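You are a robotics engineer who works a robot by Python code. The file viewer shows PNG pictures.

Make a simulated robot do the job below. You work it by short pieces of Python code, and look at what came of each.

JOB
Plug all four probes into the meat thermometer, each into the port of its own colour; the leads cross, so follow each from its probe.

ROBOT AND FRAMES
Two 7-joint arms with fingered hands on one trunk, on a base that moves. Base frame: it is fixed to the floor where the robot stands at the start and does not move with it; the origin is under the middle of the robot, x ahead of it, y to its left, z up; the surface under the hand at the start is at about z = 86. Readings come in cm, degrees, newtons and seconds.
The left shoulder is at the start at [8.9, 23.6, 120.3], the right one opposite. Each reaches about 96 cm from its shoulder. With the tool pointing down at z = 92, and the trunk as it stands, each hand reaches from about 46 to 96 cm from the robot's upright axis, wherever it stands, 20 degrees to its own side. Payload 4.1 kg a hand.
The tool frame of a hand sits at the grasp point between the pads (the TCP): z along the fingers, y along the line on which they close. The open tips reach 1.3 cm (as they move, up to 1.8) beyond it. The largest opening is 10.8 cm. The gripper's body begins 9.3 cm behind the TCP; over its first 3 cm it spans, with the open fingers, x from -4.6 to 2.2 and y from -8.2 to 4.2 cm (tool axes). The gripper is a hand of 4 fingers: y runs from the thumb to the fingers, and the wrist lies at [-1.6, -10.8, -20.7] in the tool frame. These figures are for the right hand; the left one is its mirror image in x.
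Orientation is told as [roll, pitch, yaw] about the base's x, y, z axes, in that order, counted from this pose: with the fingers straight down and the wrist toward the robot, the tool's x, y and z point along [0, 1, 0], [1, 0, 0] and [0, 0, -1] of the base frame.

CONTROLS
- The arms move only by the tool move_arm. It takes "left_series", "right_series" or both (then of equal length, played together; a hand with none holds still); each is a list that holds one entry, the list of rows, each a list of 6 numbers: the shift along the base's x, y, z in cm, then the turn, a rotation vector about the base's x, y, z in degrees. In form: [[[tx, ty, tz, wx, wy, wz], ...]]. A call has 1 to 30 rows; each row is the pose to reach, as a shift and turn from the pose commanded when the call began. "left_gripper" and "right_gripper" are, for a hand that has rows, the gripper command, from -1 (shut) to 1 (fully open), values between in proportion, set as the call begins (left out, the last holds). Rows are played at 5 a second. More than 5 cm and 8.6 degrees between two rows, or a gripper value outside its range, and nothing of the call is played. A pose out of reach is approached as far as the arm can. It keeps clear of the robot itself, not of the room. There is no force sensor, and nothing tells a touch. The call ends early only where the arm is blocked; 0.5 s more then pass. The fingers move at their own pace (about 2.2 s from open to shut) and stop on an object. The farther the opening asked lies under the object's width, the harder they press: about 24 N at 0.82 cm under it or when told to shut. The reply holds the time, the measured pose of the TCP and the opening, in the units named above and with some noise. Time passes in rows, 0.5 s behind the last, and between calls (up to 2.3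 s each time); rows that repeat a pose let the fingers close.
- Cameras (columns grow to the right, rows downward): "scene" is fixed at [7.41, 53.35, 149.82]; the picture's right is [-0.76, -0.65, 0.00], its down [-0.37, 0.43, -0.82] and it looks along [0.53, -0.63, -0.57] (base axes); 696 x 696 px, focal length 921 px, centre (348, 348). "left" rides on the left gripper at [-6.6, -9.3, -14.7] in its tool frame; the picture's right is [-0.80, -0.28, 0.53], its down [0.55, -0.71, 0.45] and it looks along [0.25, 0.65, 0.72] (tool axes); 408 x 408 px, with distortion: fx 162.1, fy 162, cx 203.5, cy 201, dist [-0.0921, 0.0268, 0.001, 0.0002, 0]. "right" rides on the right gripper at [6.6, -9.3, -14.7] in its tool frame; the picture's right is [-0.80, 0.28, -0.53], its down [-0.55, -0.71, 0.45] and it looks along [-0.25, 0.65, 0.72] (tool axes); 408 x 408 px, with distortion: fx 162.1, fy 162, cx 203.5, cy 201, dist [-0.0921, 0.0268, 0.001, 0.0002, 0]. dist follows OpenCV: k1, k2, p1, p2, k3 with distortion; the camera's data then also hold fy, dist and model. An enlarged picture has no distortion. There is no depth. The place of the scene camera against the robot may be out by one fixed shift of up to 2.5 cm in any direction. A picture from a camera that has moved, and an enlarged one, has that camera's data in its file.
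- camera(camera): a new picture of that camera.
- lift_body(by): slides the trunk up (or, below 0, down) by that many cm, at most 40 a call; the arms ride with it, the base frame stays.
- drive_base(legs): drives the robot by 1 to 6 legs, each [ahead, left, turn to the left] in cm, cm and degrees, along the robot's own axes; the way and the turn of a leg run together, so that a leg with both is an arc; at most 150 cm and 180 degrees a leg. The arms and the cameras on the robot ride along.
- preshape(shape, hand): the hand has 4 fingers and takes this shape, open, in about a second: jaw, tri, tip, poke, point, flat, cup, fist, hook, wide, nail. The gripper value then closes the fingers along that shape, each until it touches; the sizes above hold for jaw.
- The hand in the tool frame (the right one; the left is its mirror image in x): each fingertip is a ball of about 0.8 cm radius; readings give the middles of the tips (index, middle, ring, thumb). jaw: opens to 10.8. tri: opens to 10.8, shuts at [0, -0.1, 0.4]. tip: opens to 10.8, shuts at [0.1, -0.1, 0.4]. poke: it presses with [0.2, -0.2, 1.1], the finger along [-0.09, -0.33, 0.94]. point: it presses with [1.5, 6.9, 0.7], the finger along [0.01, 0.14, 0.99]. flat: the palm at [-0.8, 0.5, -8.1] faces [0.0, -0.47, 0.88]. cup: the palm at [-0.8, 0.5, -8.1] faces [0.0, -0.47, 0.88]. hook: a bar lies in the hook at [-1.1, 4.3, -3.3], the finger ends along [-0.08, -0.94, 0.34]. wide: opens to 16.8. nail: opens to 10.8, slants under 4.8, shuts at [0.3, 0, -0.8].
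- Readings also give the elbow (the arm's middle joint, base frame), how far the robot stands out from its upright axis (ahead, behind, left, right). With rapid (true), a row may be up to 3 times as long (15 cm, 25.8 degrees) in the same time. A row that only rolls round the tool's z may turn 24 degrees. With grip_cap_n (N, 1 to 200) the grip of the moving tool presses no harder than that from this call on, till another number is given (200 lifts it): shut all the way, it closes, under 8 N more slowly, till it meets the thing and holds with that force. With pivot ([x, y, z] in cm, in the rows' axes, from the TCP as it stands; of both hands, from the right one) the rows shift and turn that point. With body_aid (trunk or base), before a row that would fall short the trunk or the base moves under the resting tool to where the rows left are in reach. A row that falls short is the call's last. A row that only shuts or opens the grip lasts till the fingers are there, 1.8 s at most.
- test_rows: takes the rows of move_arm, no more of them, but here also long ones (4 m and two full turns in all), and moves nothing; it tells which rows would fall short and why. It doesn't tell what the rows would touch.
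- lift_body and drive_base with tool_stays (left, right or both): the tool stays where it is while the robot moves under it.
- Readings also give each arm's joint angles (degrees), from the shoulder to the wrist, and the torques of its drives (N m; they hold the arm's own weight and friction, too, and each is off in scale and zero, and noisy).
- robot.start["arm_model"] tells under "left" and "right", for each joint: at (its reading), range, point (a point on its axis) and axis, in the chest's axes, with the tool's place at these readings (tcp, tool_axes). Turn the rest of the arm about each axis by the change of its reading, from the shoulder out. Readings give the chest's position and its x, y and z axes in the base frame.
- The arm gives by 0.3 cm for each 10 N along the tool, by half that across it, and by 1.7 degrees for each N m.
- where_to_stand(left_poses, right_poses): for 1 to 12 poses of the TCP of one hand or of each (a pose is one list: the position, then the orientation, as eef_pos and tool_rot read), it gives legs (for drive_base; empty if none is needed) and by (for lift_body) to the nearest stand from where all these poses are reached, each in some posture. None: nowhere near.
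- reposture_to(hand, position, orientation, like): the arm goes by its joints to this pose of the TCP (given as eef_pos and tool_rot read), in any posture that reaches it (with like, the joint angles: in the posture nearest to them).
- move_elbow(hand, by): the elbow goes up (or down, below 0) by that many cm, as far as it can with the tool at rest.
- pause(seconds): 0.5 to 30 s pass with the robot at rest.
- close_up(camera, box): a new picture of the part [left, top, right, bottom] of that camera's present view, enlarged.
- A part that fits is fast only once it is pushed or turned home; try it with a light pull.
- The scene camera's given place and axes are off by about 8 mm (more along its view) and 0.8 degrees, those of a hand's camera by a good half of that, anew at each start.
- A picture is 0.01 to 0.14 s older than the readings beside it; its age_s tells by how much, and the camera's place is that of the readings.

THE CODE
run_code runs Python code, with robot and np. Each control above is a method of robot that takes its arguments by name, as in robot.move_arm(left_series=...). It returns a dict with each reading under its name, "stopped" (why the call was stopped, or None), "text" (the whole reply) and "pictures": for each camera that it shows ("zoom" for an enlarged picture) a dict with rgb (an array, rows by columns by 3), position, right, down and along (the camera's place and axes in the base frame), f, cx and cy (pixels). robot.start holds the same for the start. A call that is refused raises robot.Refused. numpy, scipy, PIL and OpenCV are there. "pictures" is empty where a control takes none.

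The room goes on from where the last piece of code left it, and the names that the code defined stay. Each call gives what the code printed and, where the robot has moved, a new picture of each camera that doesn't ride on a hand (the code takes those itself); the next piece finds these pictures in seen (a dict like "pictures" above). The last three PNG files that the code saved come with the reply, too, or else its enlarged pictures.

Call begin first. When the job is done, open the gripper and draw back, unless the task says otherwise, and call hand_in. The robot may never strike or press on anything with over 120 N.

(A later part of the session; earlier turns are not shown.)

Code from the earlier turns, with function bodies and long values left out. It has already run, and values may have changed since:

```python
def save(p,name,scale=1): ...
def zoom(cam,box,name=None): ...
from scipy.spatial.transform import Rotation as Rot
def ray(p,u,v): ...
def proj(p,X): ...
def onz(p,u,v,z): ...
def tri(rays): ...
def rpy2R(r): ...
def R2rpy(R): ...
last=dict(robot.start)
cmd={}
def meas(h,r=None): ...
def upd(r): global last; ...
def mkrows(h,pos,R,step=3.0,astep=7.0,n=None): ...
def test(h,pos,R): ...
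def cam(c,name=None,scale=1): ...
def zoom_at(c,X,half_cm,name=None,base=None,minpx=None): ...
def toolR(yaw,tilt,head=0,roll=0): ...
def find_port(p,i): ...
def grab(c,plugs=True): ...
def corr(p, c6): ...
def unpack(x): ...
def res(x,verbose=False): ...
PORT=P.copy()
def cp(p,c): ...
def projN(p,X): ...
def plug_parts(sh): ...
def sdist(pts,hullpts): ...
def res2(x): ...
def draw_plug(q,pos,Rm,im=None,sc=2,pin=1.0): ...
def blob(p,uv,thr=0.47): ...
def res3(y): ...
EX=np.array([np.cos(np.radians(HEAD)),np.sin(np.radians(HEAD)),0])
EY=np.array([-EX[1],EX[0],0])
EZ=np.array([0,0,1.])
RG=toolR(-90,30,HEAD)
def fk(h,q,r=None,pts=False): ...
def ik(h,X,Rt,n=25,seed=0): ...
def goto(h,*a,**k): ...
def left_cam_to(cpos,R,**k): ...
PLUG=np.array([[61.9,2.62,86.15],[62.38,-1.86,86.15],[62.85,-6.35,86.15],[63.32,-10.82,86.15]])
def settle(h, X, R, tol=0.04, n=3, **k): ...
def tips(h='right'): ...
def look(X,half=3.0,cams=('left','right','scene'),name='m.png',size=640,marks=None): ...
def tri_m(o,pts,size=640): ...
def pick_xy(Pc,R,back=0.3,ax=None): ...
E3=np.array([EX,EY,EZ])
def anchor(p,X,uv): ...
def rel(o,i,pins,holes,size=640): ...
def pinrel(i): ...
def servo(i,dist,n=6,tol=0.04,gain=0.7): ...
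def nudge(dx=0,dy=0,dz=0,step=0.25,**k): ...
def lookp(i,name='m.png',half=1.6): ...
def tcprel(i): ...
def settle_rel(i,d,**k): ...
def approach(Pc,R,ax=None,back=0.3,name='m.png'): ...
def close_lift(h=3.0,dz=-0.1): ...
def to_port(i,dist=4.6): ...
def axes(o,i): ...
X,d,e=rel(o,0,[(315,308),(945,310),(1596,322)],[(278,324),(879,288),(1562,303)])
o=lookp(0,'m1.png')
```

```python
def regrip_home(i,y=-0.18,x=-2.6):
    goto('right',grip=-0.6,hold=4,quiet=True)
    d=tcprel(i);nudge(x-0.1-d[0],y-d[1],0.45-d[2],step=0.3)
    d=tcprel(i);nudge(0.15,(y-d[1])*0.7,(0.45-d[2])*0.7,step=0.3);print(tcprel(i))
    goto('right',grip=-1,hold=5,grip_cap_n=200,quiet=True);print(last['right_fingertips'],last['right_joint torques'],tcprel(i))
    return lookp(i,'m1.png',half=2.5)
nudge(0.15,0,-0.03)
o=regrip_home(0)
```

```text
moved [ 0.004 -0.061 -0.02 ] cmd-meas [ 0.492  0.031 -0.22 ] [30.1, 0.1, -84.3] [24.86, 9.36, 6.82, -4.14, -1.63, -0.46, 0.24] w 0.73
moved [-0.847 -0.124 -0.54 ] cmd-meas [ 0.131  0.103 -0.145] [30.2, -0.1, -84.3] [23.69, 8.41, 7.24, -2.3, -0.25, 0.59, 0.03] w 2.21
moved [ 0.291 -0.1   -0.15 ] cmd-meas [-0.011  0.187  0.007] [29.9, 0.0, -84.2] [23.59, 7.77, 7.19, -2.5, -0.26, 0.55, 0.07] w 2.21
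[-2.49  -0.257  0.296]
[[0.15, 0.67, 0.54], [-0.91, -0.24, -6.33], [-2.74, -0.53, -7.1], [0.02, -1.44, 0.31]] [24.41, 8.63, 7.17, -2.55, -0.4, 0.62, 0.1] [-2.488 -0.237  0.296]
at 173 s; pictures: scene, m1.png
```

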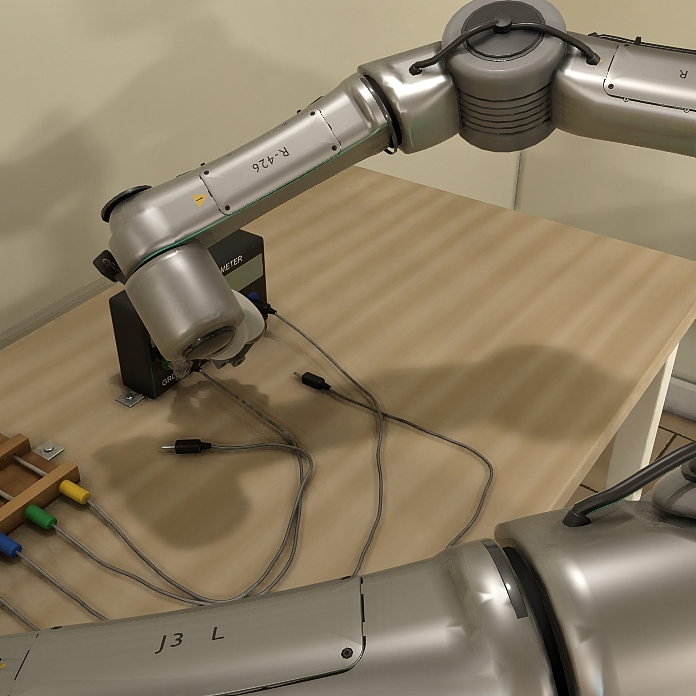

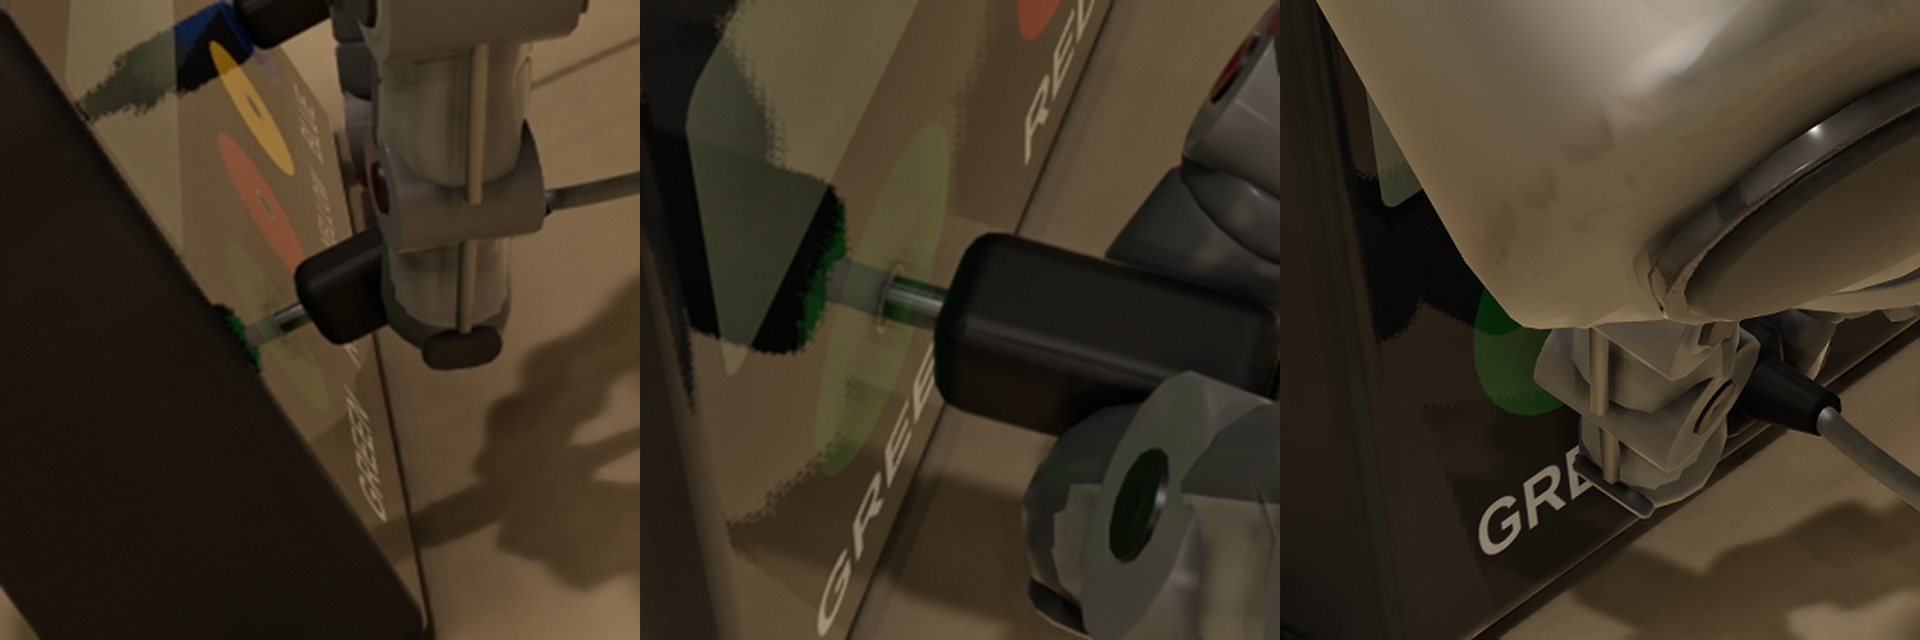

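```python
for k in range(4): nudge(0.3,0,-0.02,step=0.15)
print(tcprel(0))
o=lookp(0,'m2.png',half=2.5)
```

```text
moved [ 0.053  0.025 -0.03 ] cmd-meas [0.235 0.142 0.017] [29.8, -0.1, -84.3] [25.69, 10.65, 6.9, -3.95, -1.58, -0.04, 0.27] w 0.38
moved [0.186 0.051 0.24 ] cmd-meas [ 0.348  0.091 -0.243] [29.7, -0.1, -84.4] [26.92, 10.41, 7.06, -5.07, -2.32, -0.68, 0.36] w 0.38
moved [ 0.262  0.003 -0.15 ] cmd-meas [ 0.387  0.088 -0.113] [29.7, -0.1, -84.4] [26.69, 9.9, 7.15, -4.69, -2.14, -0.76, 0.35] w 0.38
moved [-0.07  -0.093  0.02 ] cmd-meas [ 0.757  0.181 -0.153] [29.7, -0.1, -84.2] [28.23, 12.66, 6.73, -6.67, -3.48, -1.37, 0.54] w 0.38
[-2.057 -0.251  0.376]
at 178 s; pictures: scene, m2.png
```

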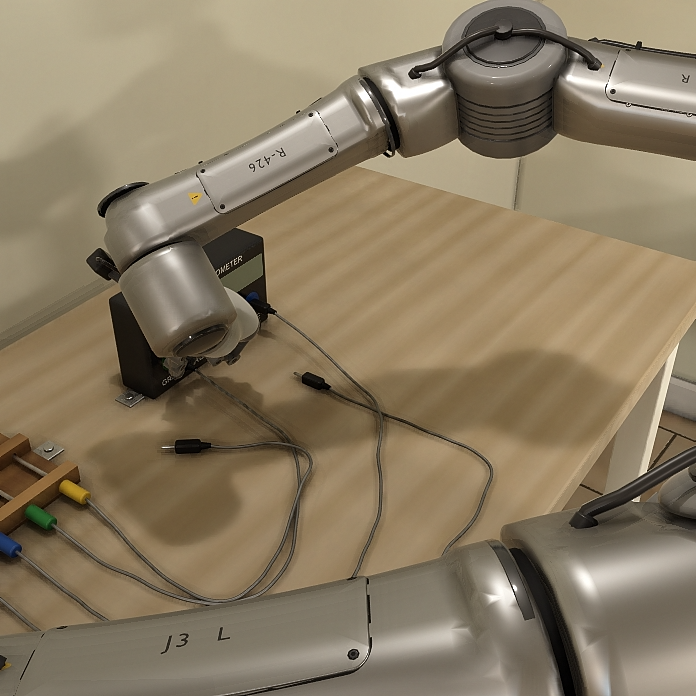

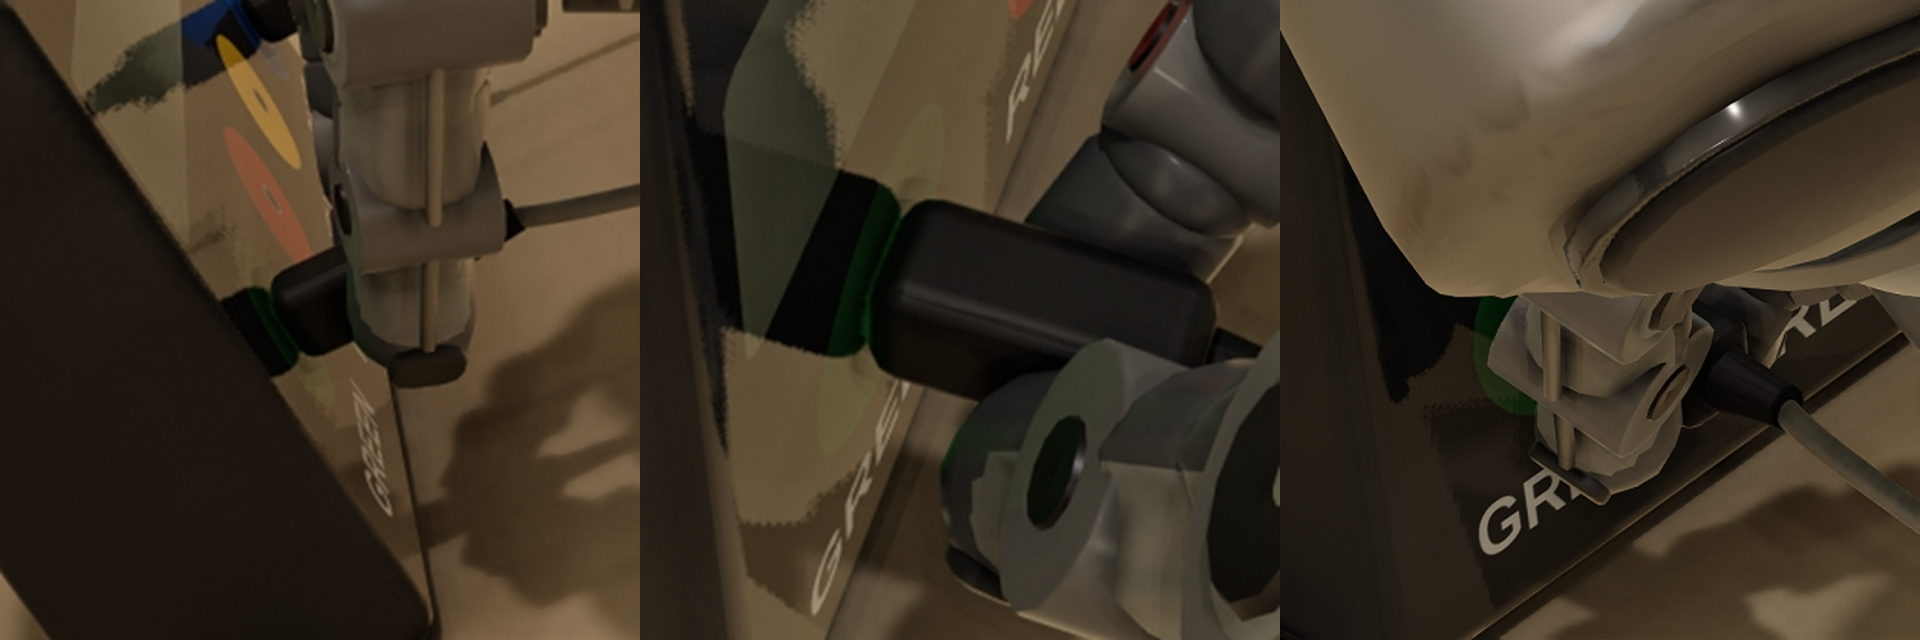

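```python
def finish(i):
    nudge(0.12,0,0,step=0.15)
    nudge(-0.7,0,0,step=0.2)
    nudge(-0.28,0,0,step=0.2)
    look(PORT[i]-0.6*EX,half=1.5,cams=('left','right'),name='pull.png',size=500)
    nudge(0.35,0,0,step=0.2)
    goto('right',grip=-0.58,hold=4,quiet=True)
    goto('right',cmd['right'][0]-1.0*EX+[0,0,3.8],step=1.0,quiet=True)
finish(0)
goto('right',[64,-6,96],step=2.0)
o=look(PLUG[2],half=6,name='m.png',marks=np.array([PLUG[2]+2.6*EX]))
```

```text
moved [0.041 0.006 0.01 ] cmd-meas [ 0.836  0.176 -0.163] [29.6, -0.1, -84.3] [29.07, 12.67, 6.76, -7.7, -4.06, -1.73, 0.66] w 0.42
moved [-0.124  0.164  0.   ] cmd-meas [ 0.26   0.012 -0.163] [30.0, 0.0, -84.4] [25.07, 8.16, 7.08, -3.2, -0.81, 0.09, 0.14] w 0.33
moved [ 0.066 -0.138  0.   ] cmd-meas [-0.087  0.15  -0.163] [30.2, 0.0, -84.2] [21.48, 6.79, 6.65, -1.08, 0.72, 0.97, -0.12] w 0.33
moved [ 0.005  0.05  -0.04 ] cmd-meas [ 0.258  0.1   -0.123] [30.0, 0.1, -84.3] [24.87, 8.75, 7.03, -3.15, -0.91, 0.08, 0.14] w 0.33
right cmd [64. -6. 96.] [ 30.   -0.  -84.1] meas [63.96, -6.29, 96.12] [30.1, 0.0, -84.2] w 2.13 t 186.5
at 186 s; pictures: scene, pull.png, m.png
```

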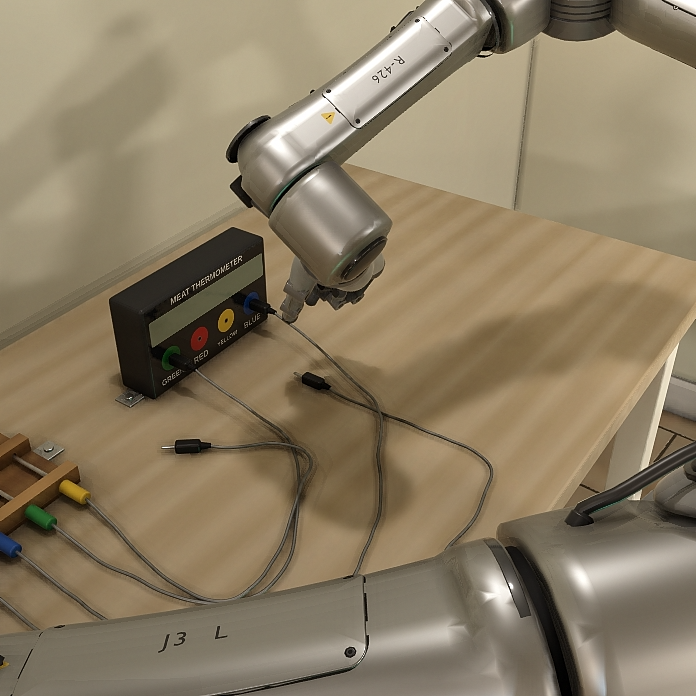

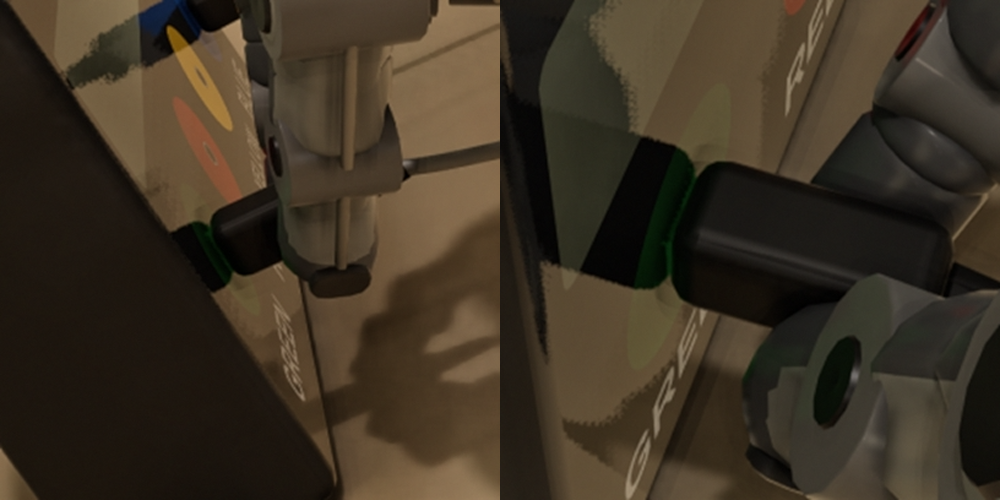

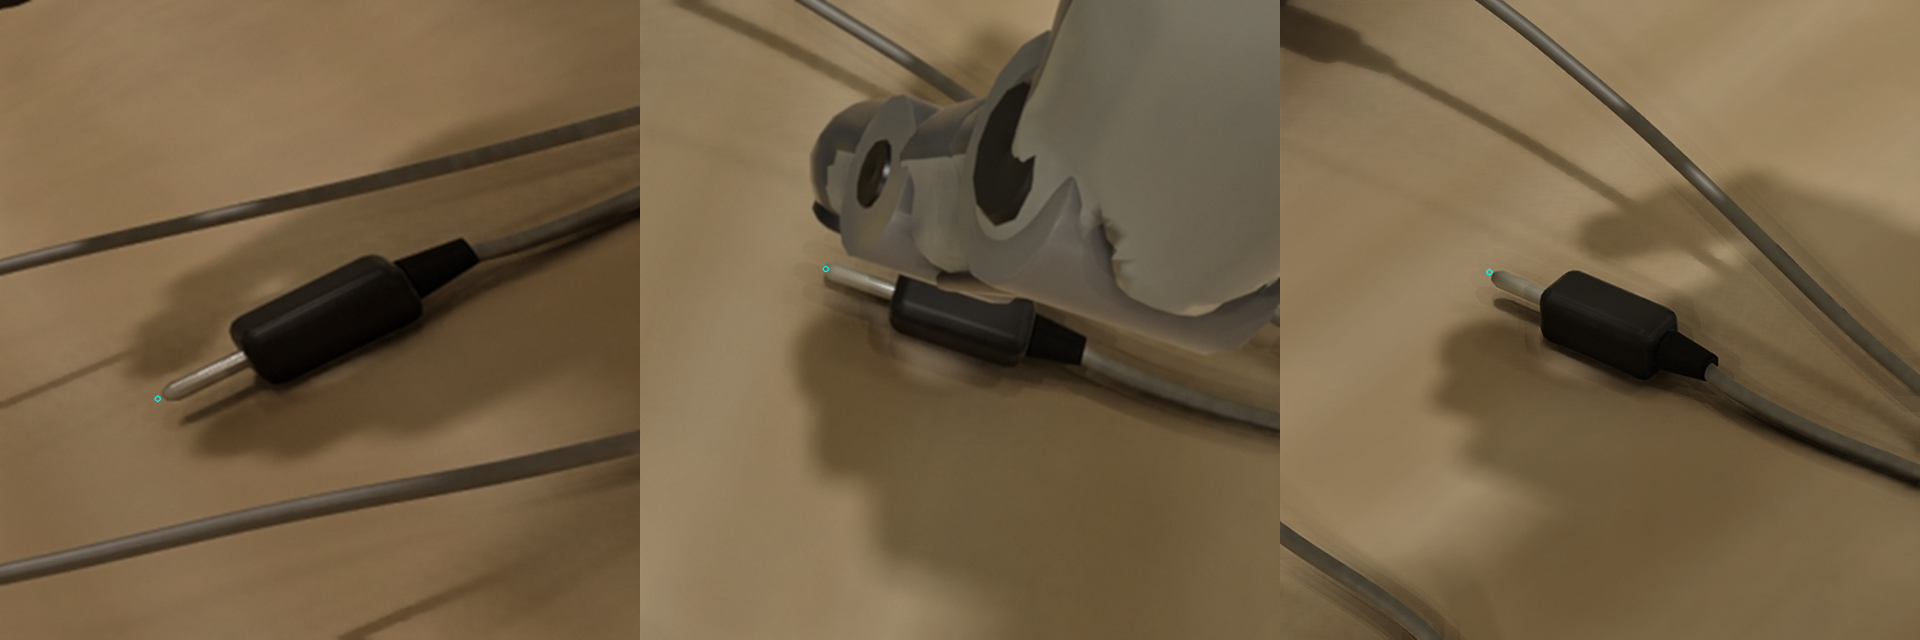

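```python
o=approach(PLUG[2],RG)
```

```text
right want [62.202 -6.467 88.2  ] meas [62.29 -6.63 88.19] [29.9, 0.0, -84.3] cmd [62.304 -6.385 88.04 ] w 2.13 t 189.7
[22.09, 6.91, 8.0, -0.69, -0.06, 0.84, 0.1]
right cmd [62.217 -6.222 87.1  ] [ 30.   -0.  -84.1] meas [62.03, -6.41, 87.43] [30.1, 0.0, -84.3] w 2.14 t 190.6
[19.39, 6.24, 7.14, -0.53, 0.32, 0.52, -0.12] [95.1, 24.6, -102.9, 91.5, -115.2, 95.0, 4.1]
at 191 s; pictures: scene, m.png
```

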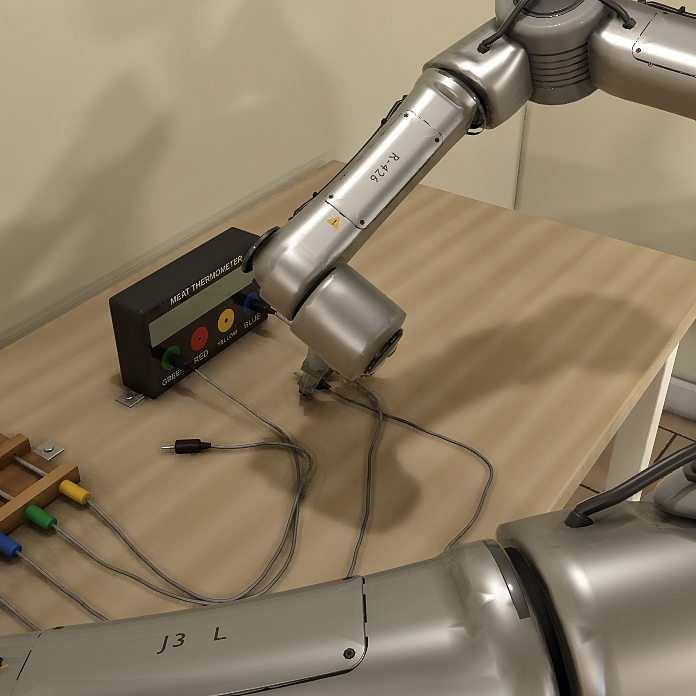

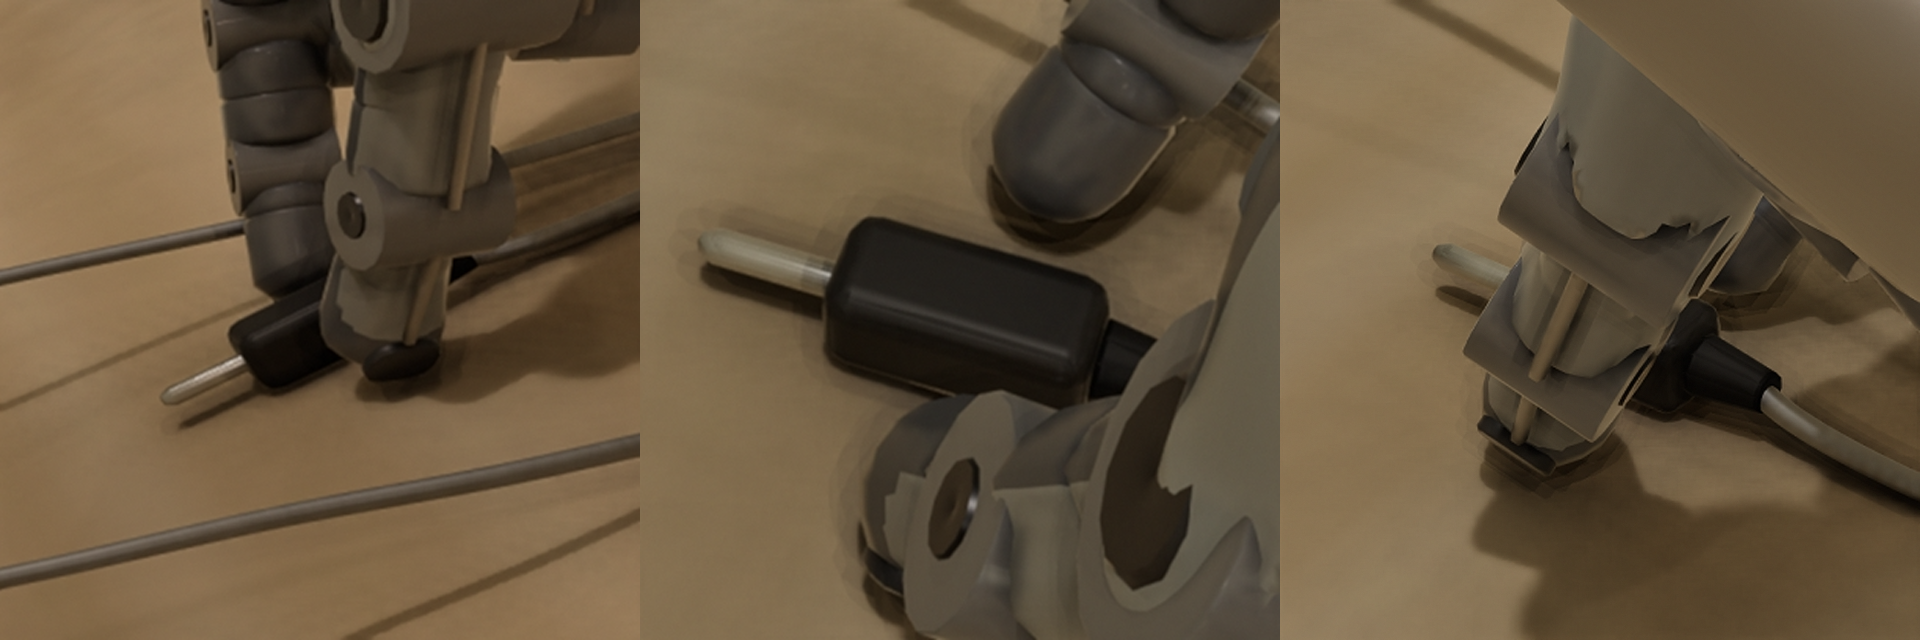

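```python
close_lift(3.3,dz=-0.03)
o=look(PLUG[2]+[0,0,3.1],cams=('left','right'),name='m1.png',size=500)
to_port(1,dist=4.7)
o=lookp(1,'m2.png')
```

```text
right cmd [62.217 -6.222 87.07 ] [ 30.   -0.  -84.1] meas [62.01, -6.42, 87.38] [30.1, 0.1, -84.3] w 0.59 t 192.5
[19.72, 6.52, 6.63, -0.62, 0.23, 0.84, -0.04] [[0.08, 0.78, 0.53], [-1.0, -0.4, -5.97], [-2.65, -0.57, -6.78], [-0.05, -1.42, 0.28]]
right cmd [62.217 -6.222 90.37 ] [ 30.   -0.  -84.1] meas [62.04, -6.35, 90.56] [30.0, 0.1, -84.4] w 0.47 t 194.2
[-7.215 -0.271  1.029]
[-5.553 -0.343  0.989]
moved [ 0.795  0.109 -0.04 ] cmd-meas [ 0.158  0.106 -0.039] [30.0, 0.1, -84.4] [24.05, 8.41, 7.7, -1.56, -0.3, 0.63, 0.12] w 0.52
[-4.758 -0.234  0.949] [97.3, 18.2, -100.0, 71.5, -113.1, 92.5, -10.3]
at 199 s; pictures: scene, m1.png, m2.png
```

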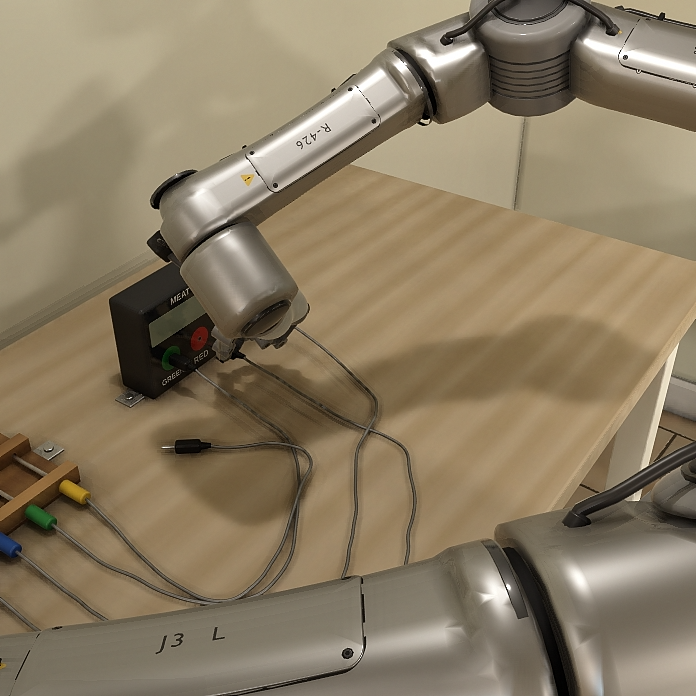

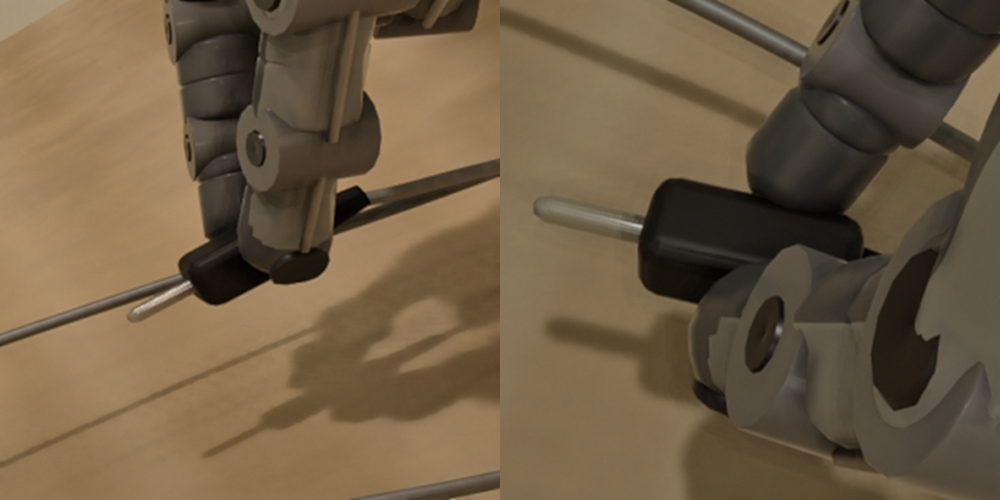

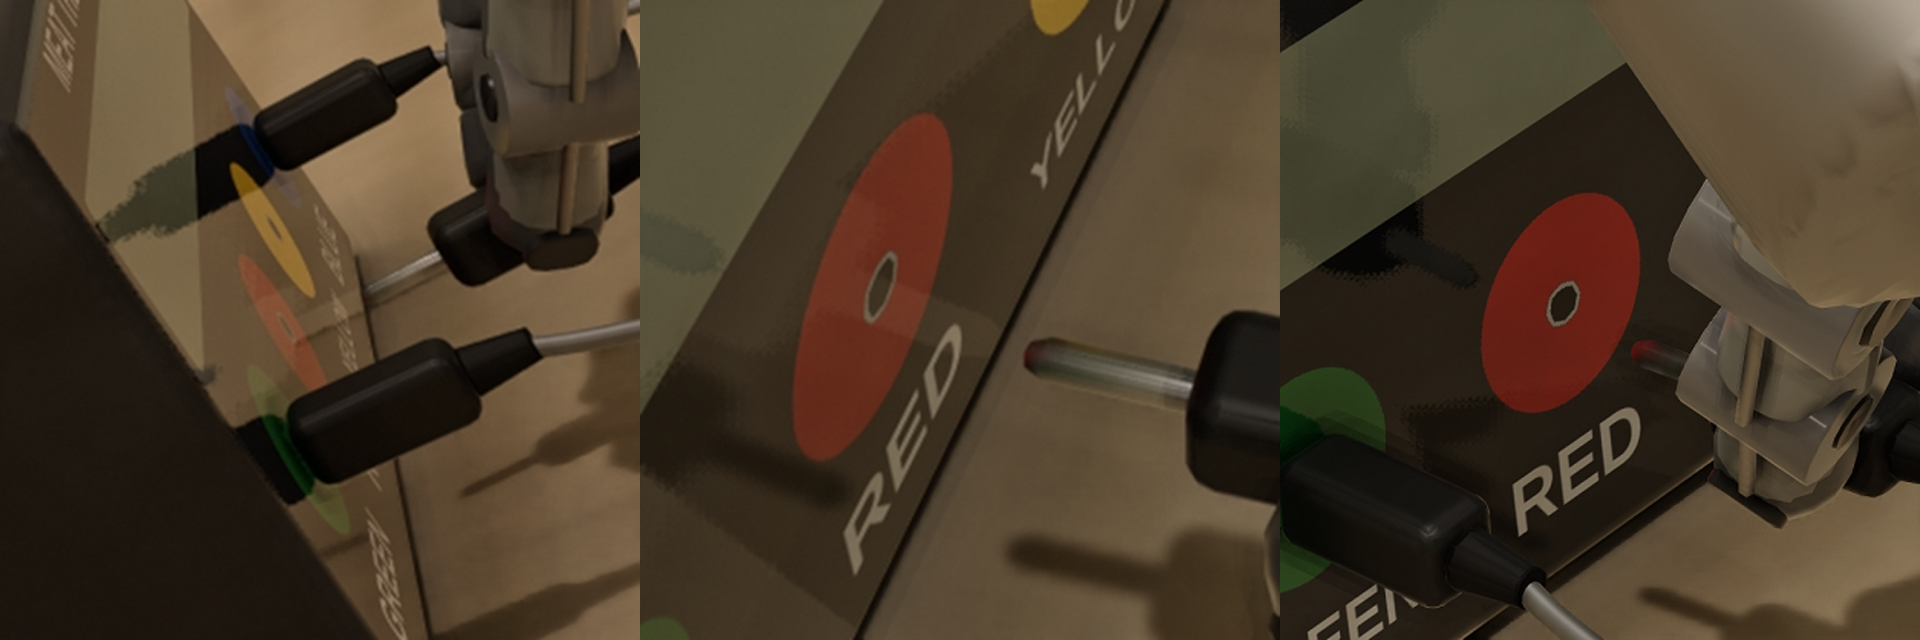

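```python
holes=[(285,326),(881,287),(1563,303)]
X,d,e=rel(o,1,[(370,291),(1041,357),(1643,352)],holes);print(d,e);axes(o,1)
Xa,da,_=rel(o,1,[(370,291),(1041,357),None],holes)
Xb,db,e=rel(o,1,[(440,259),(1188,389),None],holes);v=da-db;print(db,e,'yaw',np.degrees(np.arctan2(v[1],v[0])),'pitch',np.degrees(np.arctan2(v[2],v[0])))
def turn_about(Xp,yaw=0,pitch=0,shift=(0,0,0)):
    p,Rm=cmd['right'];pm=meas('right')[0]
    Q=Rot.from_rotvec(yaw*EZ,degrees=True).as_matrix()@Rot.from_rotvec(-pitch*EY,degrees=True).as_matrix()
    goto('right',p+(Q-np.eye(3))@(pm-Xp)+E3.T@np.array(shift),Q@Rm,step=0.2,astep=1.5)
turn_about(X,yaw=-3.5,shift=(0.2,-d[1],-d[2]))
nudge(0.45,0,0,step=0.15)
o=lookp(1,'m2.png')
```

```text
[-1.442  0.165 -0.041] [0.018 0.019 0.008]
left [[56.0, -28.0], [3.0, 25.0], [-33.0, -48.0]]
right [[117.0, 36.0], [-56.0, 105.0], [-13.0, -71.0]]
scene [[62.0, 27.0], [-56.0, 38.0], [-7.0, -68.0]]
[-2.599 -0.003 -0.146] [0.013 0.013] yaw 8.019845042868432 pitch 5.270228316302844
right cmd [70.163 -1.161 90.602] [ 30.    0.  -87.6] meas [69.95, -1.22, 90.71] [29.8, -0.1, -87.4] w 0.49 t 200.2
moved [ 0.538 -0.046 -0.08 ] cmd-meas [ 0.13   0.082 -0.028] [29.8, -0.1, -87.4] [24.39, 8.34, 7.63, -1.65, -0.29, 0.67, 0.11] w 0.66
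at 201 s; pictures: scene, m2.png
```

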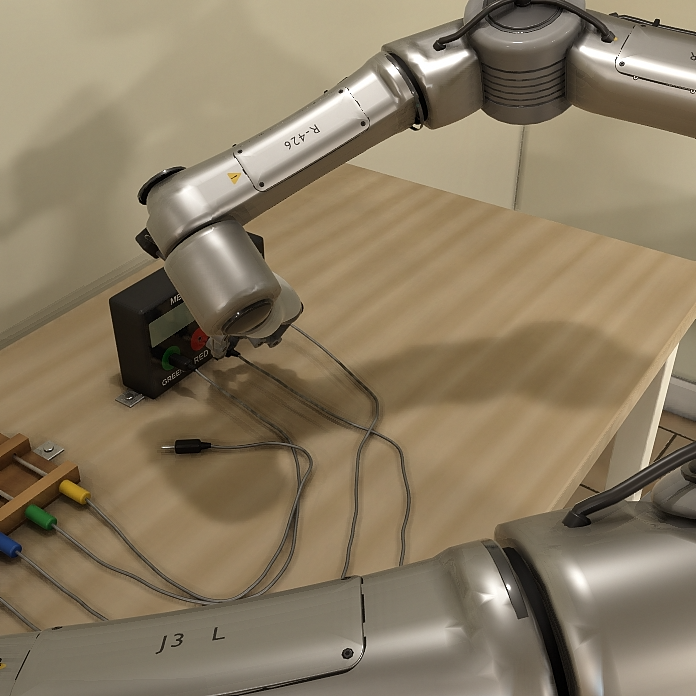

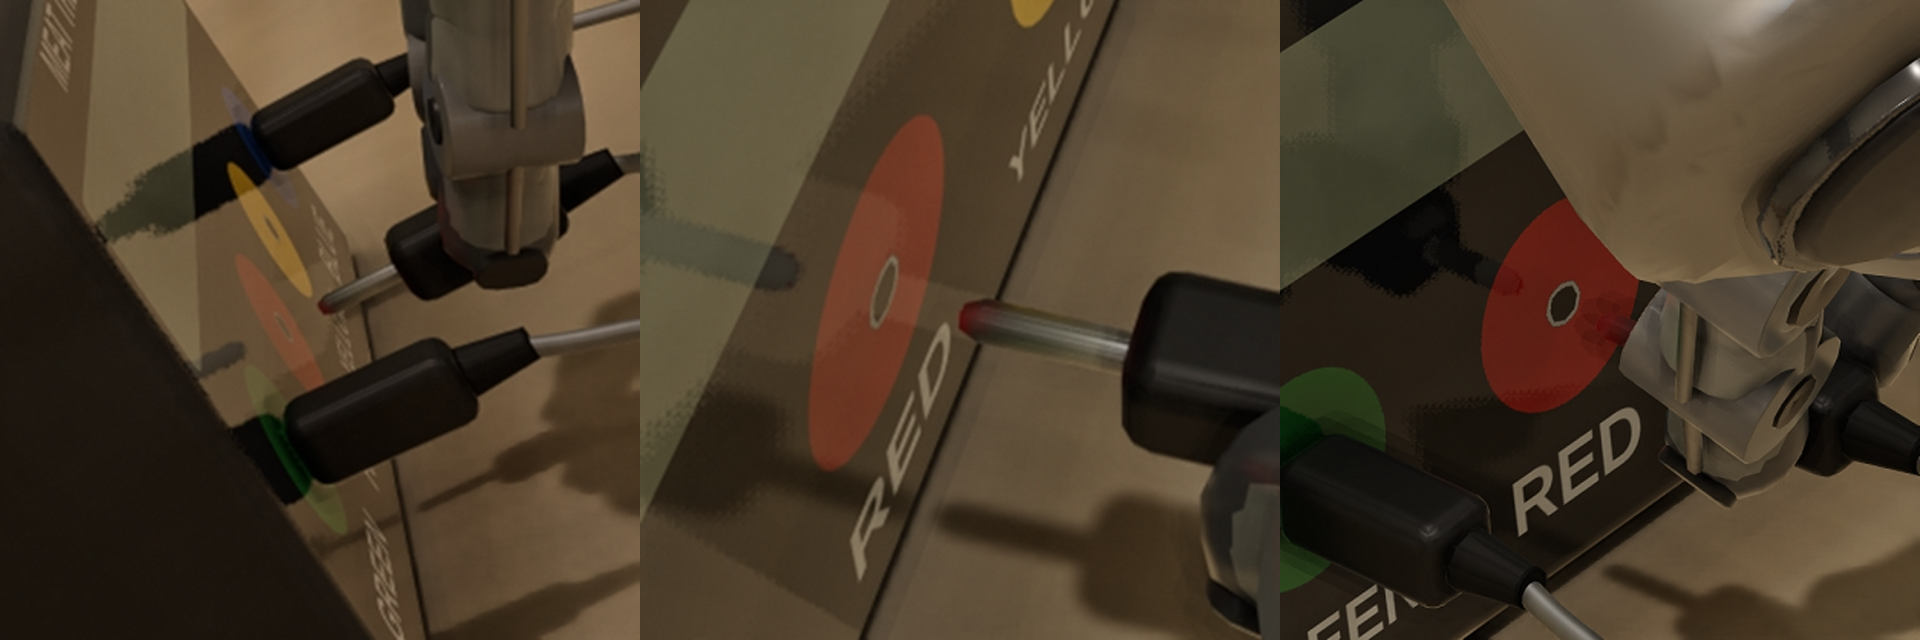

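```python
holes=[(282,327),(884,292),(1563,303)]
X,d,e=rel(o,1,[(328,304),(978,320),None],holes);print(d,e);axes(o,1)
nudge(-d[0]-0.42,-d[1],-d[2],step=0.14)
o=lookp(1,'m2.png')
```

```text
[-0.81   0.054  0.028] [0.017 0.017]
left [[57.0, -28.0], [3.0, 25.0], [-33.0, -48.0]]
right [[122.0, 30.0], [-48.0, 110.0], [-10.0, -70.0]]
scene [[62.0, 27.0], [-56.0, 38.0], [-7.0, -68.0]]
moved [ 0.496 -0.061  0.17 ] cmd-meas [ 0.023  0.09  -0.226] [29.8, -0.1, -87.4] [24.34, 7.67, 7.54, -1.96, -0.24, 0.67, 0.13] w 0.55
at 202 s; pictures: scene, m2.png
```

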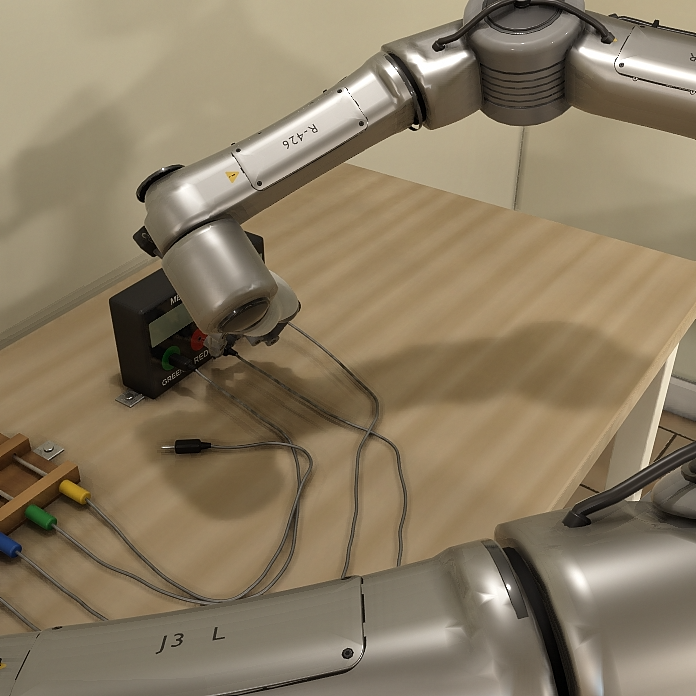

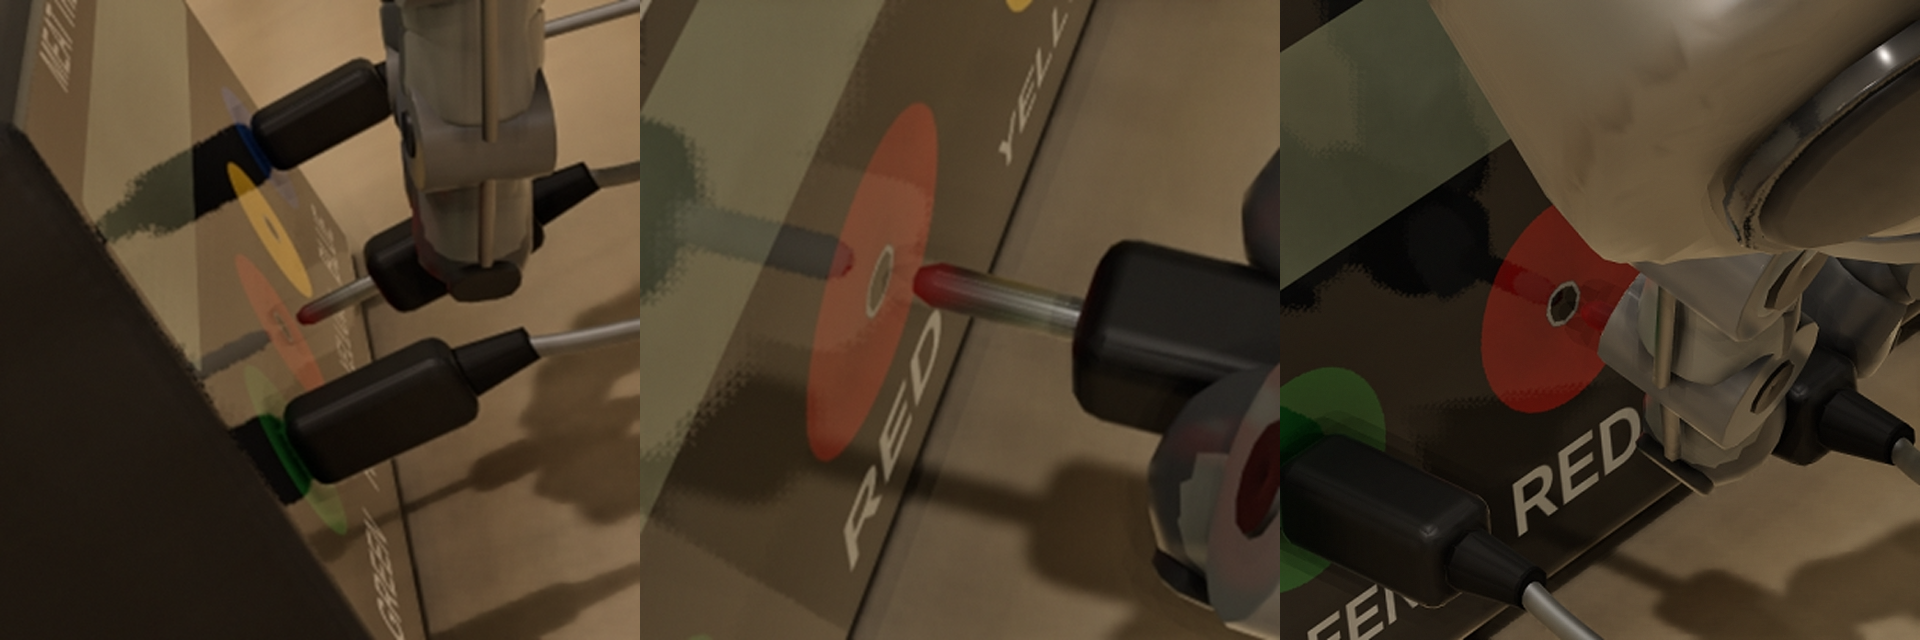

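```python
holes=[(282,327),(880,281),(1563,303)]
X,d,e=rel(o,1,[(307,315),(933,285),None],holes);print(d,e)
nudge(0.1,-d[1],-d[2],step=0.14)
nudge(0.5,0,0,step=0.13)
o=lookp(1,'m2.png');print(tcprel(1))
```

```text
[-0.409 -0.103 -0.045] [0.015 0.015]
moved [ 0.096  0.05  -0.07 ] cmd-meas [ 0.027  0.142 -0.111] [29.8, -0.1, -87.4] [24.61, 8.65, 7.46, -1.77, -0.24, 0.61, 0.11] w 0.55
moved [0.422 0.097 0.1  ] cmd-meas [ 0.105  0.045 -0.211] [29.8, -0.1, -87.4] [24.63, 8.48, 7.45, -2.01, -0.54, 0.38, 0.12] w 0.56
[-3.084 -0.085  1.179]
at 205 s; pictures: scene, m2.png
```

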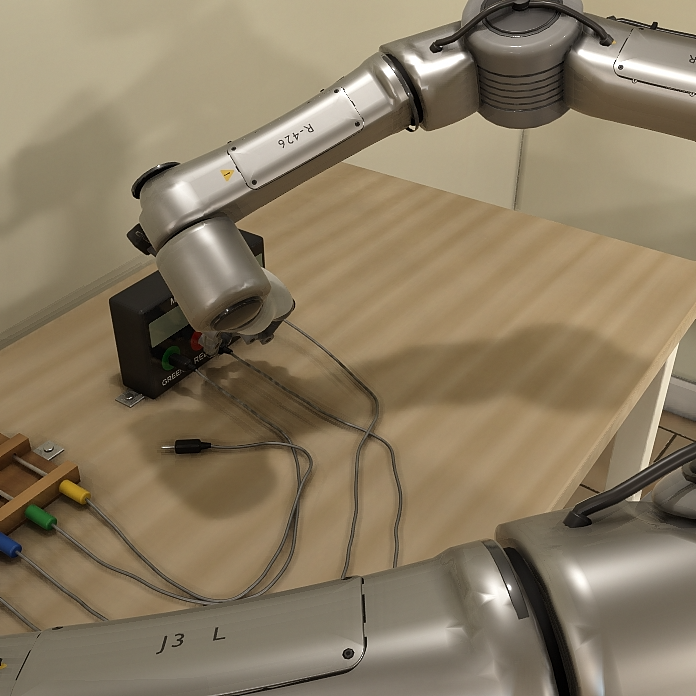

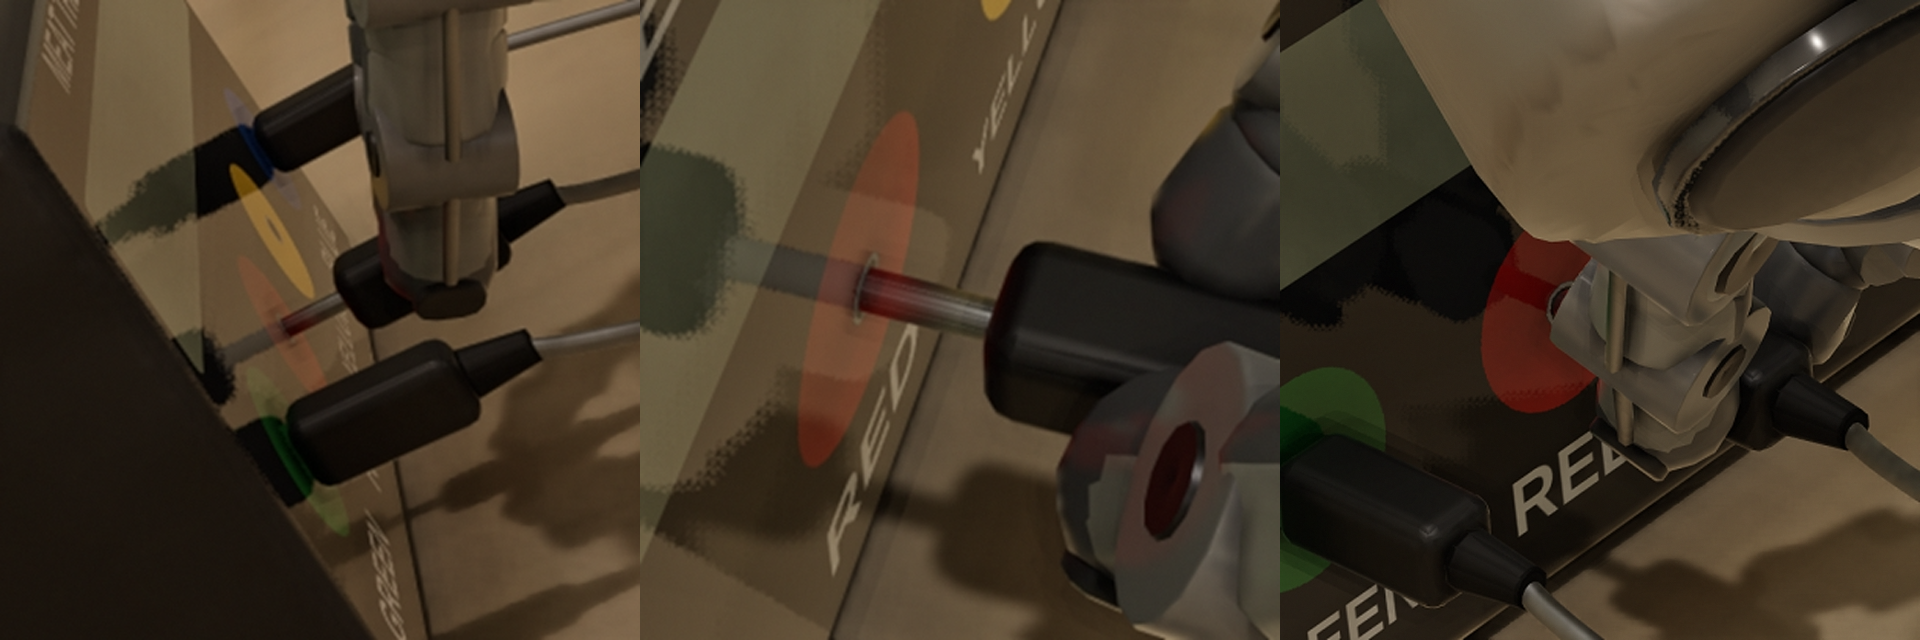

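```python
for k in range(3): nudge(0.3,0,-0.04,step=0.15)
print(tcprel(1))
o=look(PORT[1]-0.6*EX,half=1.5,cams=('left','right'),name='m.png',size=500)
```

```text
moved [ 0.197  0.06  -0.16 ] cmd-meas [ 0.208 -0.015 -0.091] [29.8, 0.0, -87.3] [24.86, 8.4, 7.48, -2.95, -0.9, 0.14, 0.17] w 0.62
moved [ 0.313 -0.183 -0.01 ] cmd-meas [ 0.195  0.168 -0.121] [29.8, -0.3, -87.4] [24.82, 8.25, 7.4, -3.27, -0.95, 0.06, 0.15] w 0.55
moved [ 0.203  0.12  -0.08 ] cmd-meas [ 0.292  0.048 -0.081] [29.6, 0.0, -87.2] [25.29, 9.52, 7.22, -3.79, -1.52, -0.25, 0.23] w 0.56
[-2.37  -0.088  0.929]
at 208 s; pictures: scene, m.png
```

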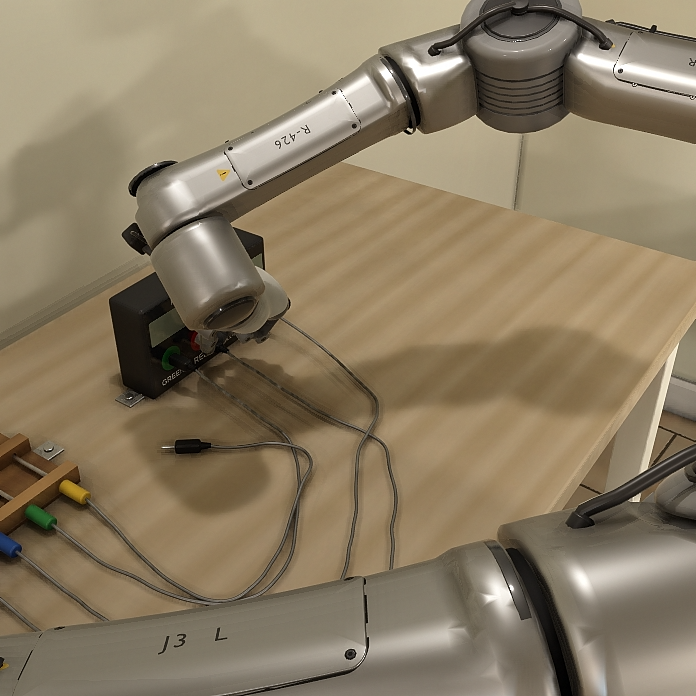

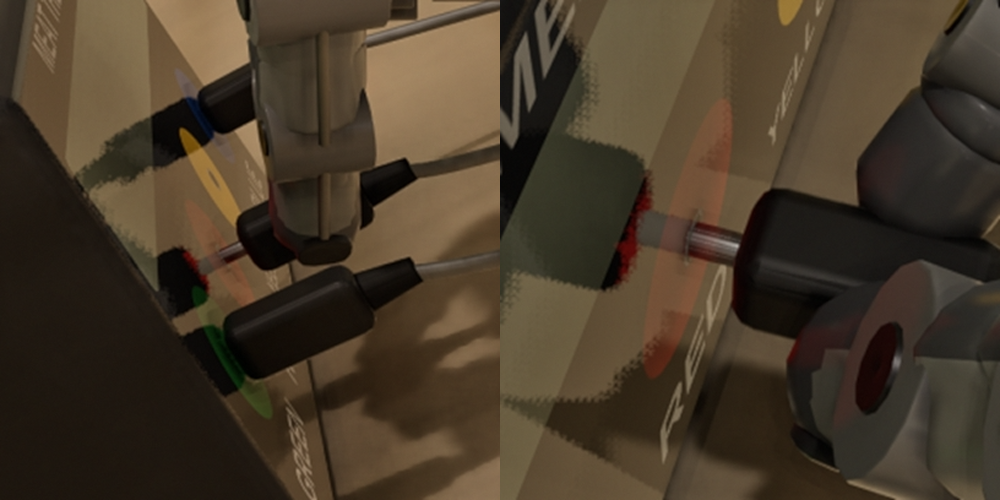

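```python
nudge(0.12,0,-0.02)
goto('right',grip=-0.62,hold=4,quiet=True)
goto('right',cmd['right'][0]-0.2*EX,RG,quiet=True,astep=1.5)
def regrip2(i,y=-0.22,x=-2.6,z=0.48):
    d=tcprel(i);nudge(x-0.1-d[0],y-d[1],z-d[2],step=0.3)
    d=tcprel(i);nudge(0.12,(y-d[1])*0.5,(z-d[2])*0.5,step=0.3);print(tcprel(i))
    goto('right',grip=-1,hold=5,grip_cap_n=200,quiet=True);print(last['right_fingertips'],last['right_joint torques'],tcprel(i))
    return lookp(i,'m1.png',half=2.5)
o=regrip2(1)
```

```text
moved [-0.006 -0.06   0.18 ] cmd-meas [ 0.418  0.108 -0.281] [29.6, 0.0, -87.2] [25.62, 9.99, 6.99, -4.39, -1.96, -0.53, 0.29] w 0.56
moved [-0.482  0.01  -0.77 ] cmd-meas [ 0.11   0.174 -0.1  ] [30.0, -0.1, -84.3] [24.22, 7.82, 7.48, -2.16, -0.25, 0.63, 0.07] w 2.44
moved [0.193 0.121 0.19 ] cmd-meas [ 0.036  0.05  -0.21 ] [30.0, -0.1, -84.4] [24.1, 7.6, 7.63, -2.09, -0.26, 0.59, 0.08] w 2.44
[-2.532 -0.092  0.509]
[[0.16, 0.79, 0.41], [-0.95, -0.29, -6.27], [-2.71, -0.69, -6.97], [0.01, -1.4, 0.19]] [24.79, 7.8, 7.6, -2.51, -0.47, 0.52, 0.08] [-2.571 -0.088  0.499]
at 216 s; pictures: scene, m1.png
```

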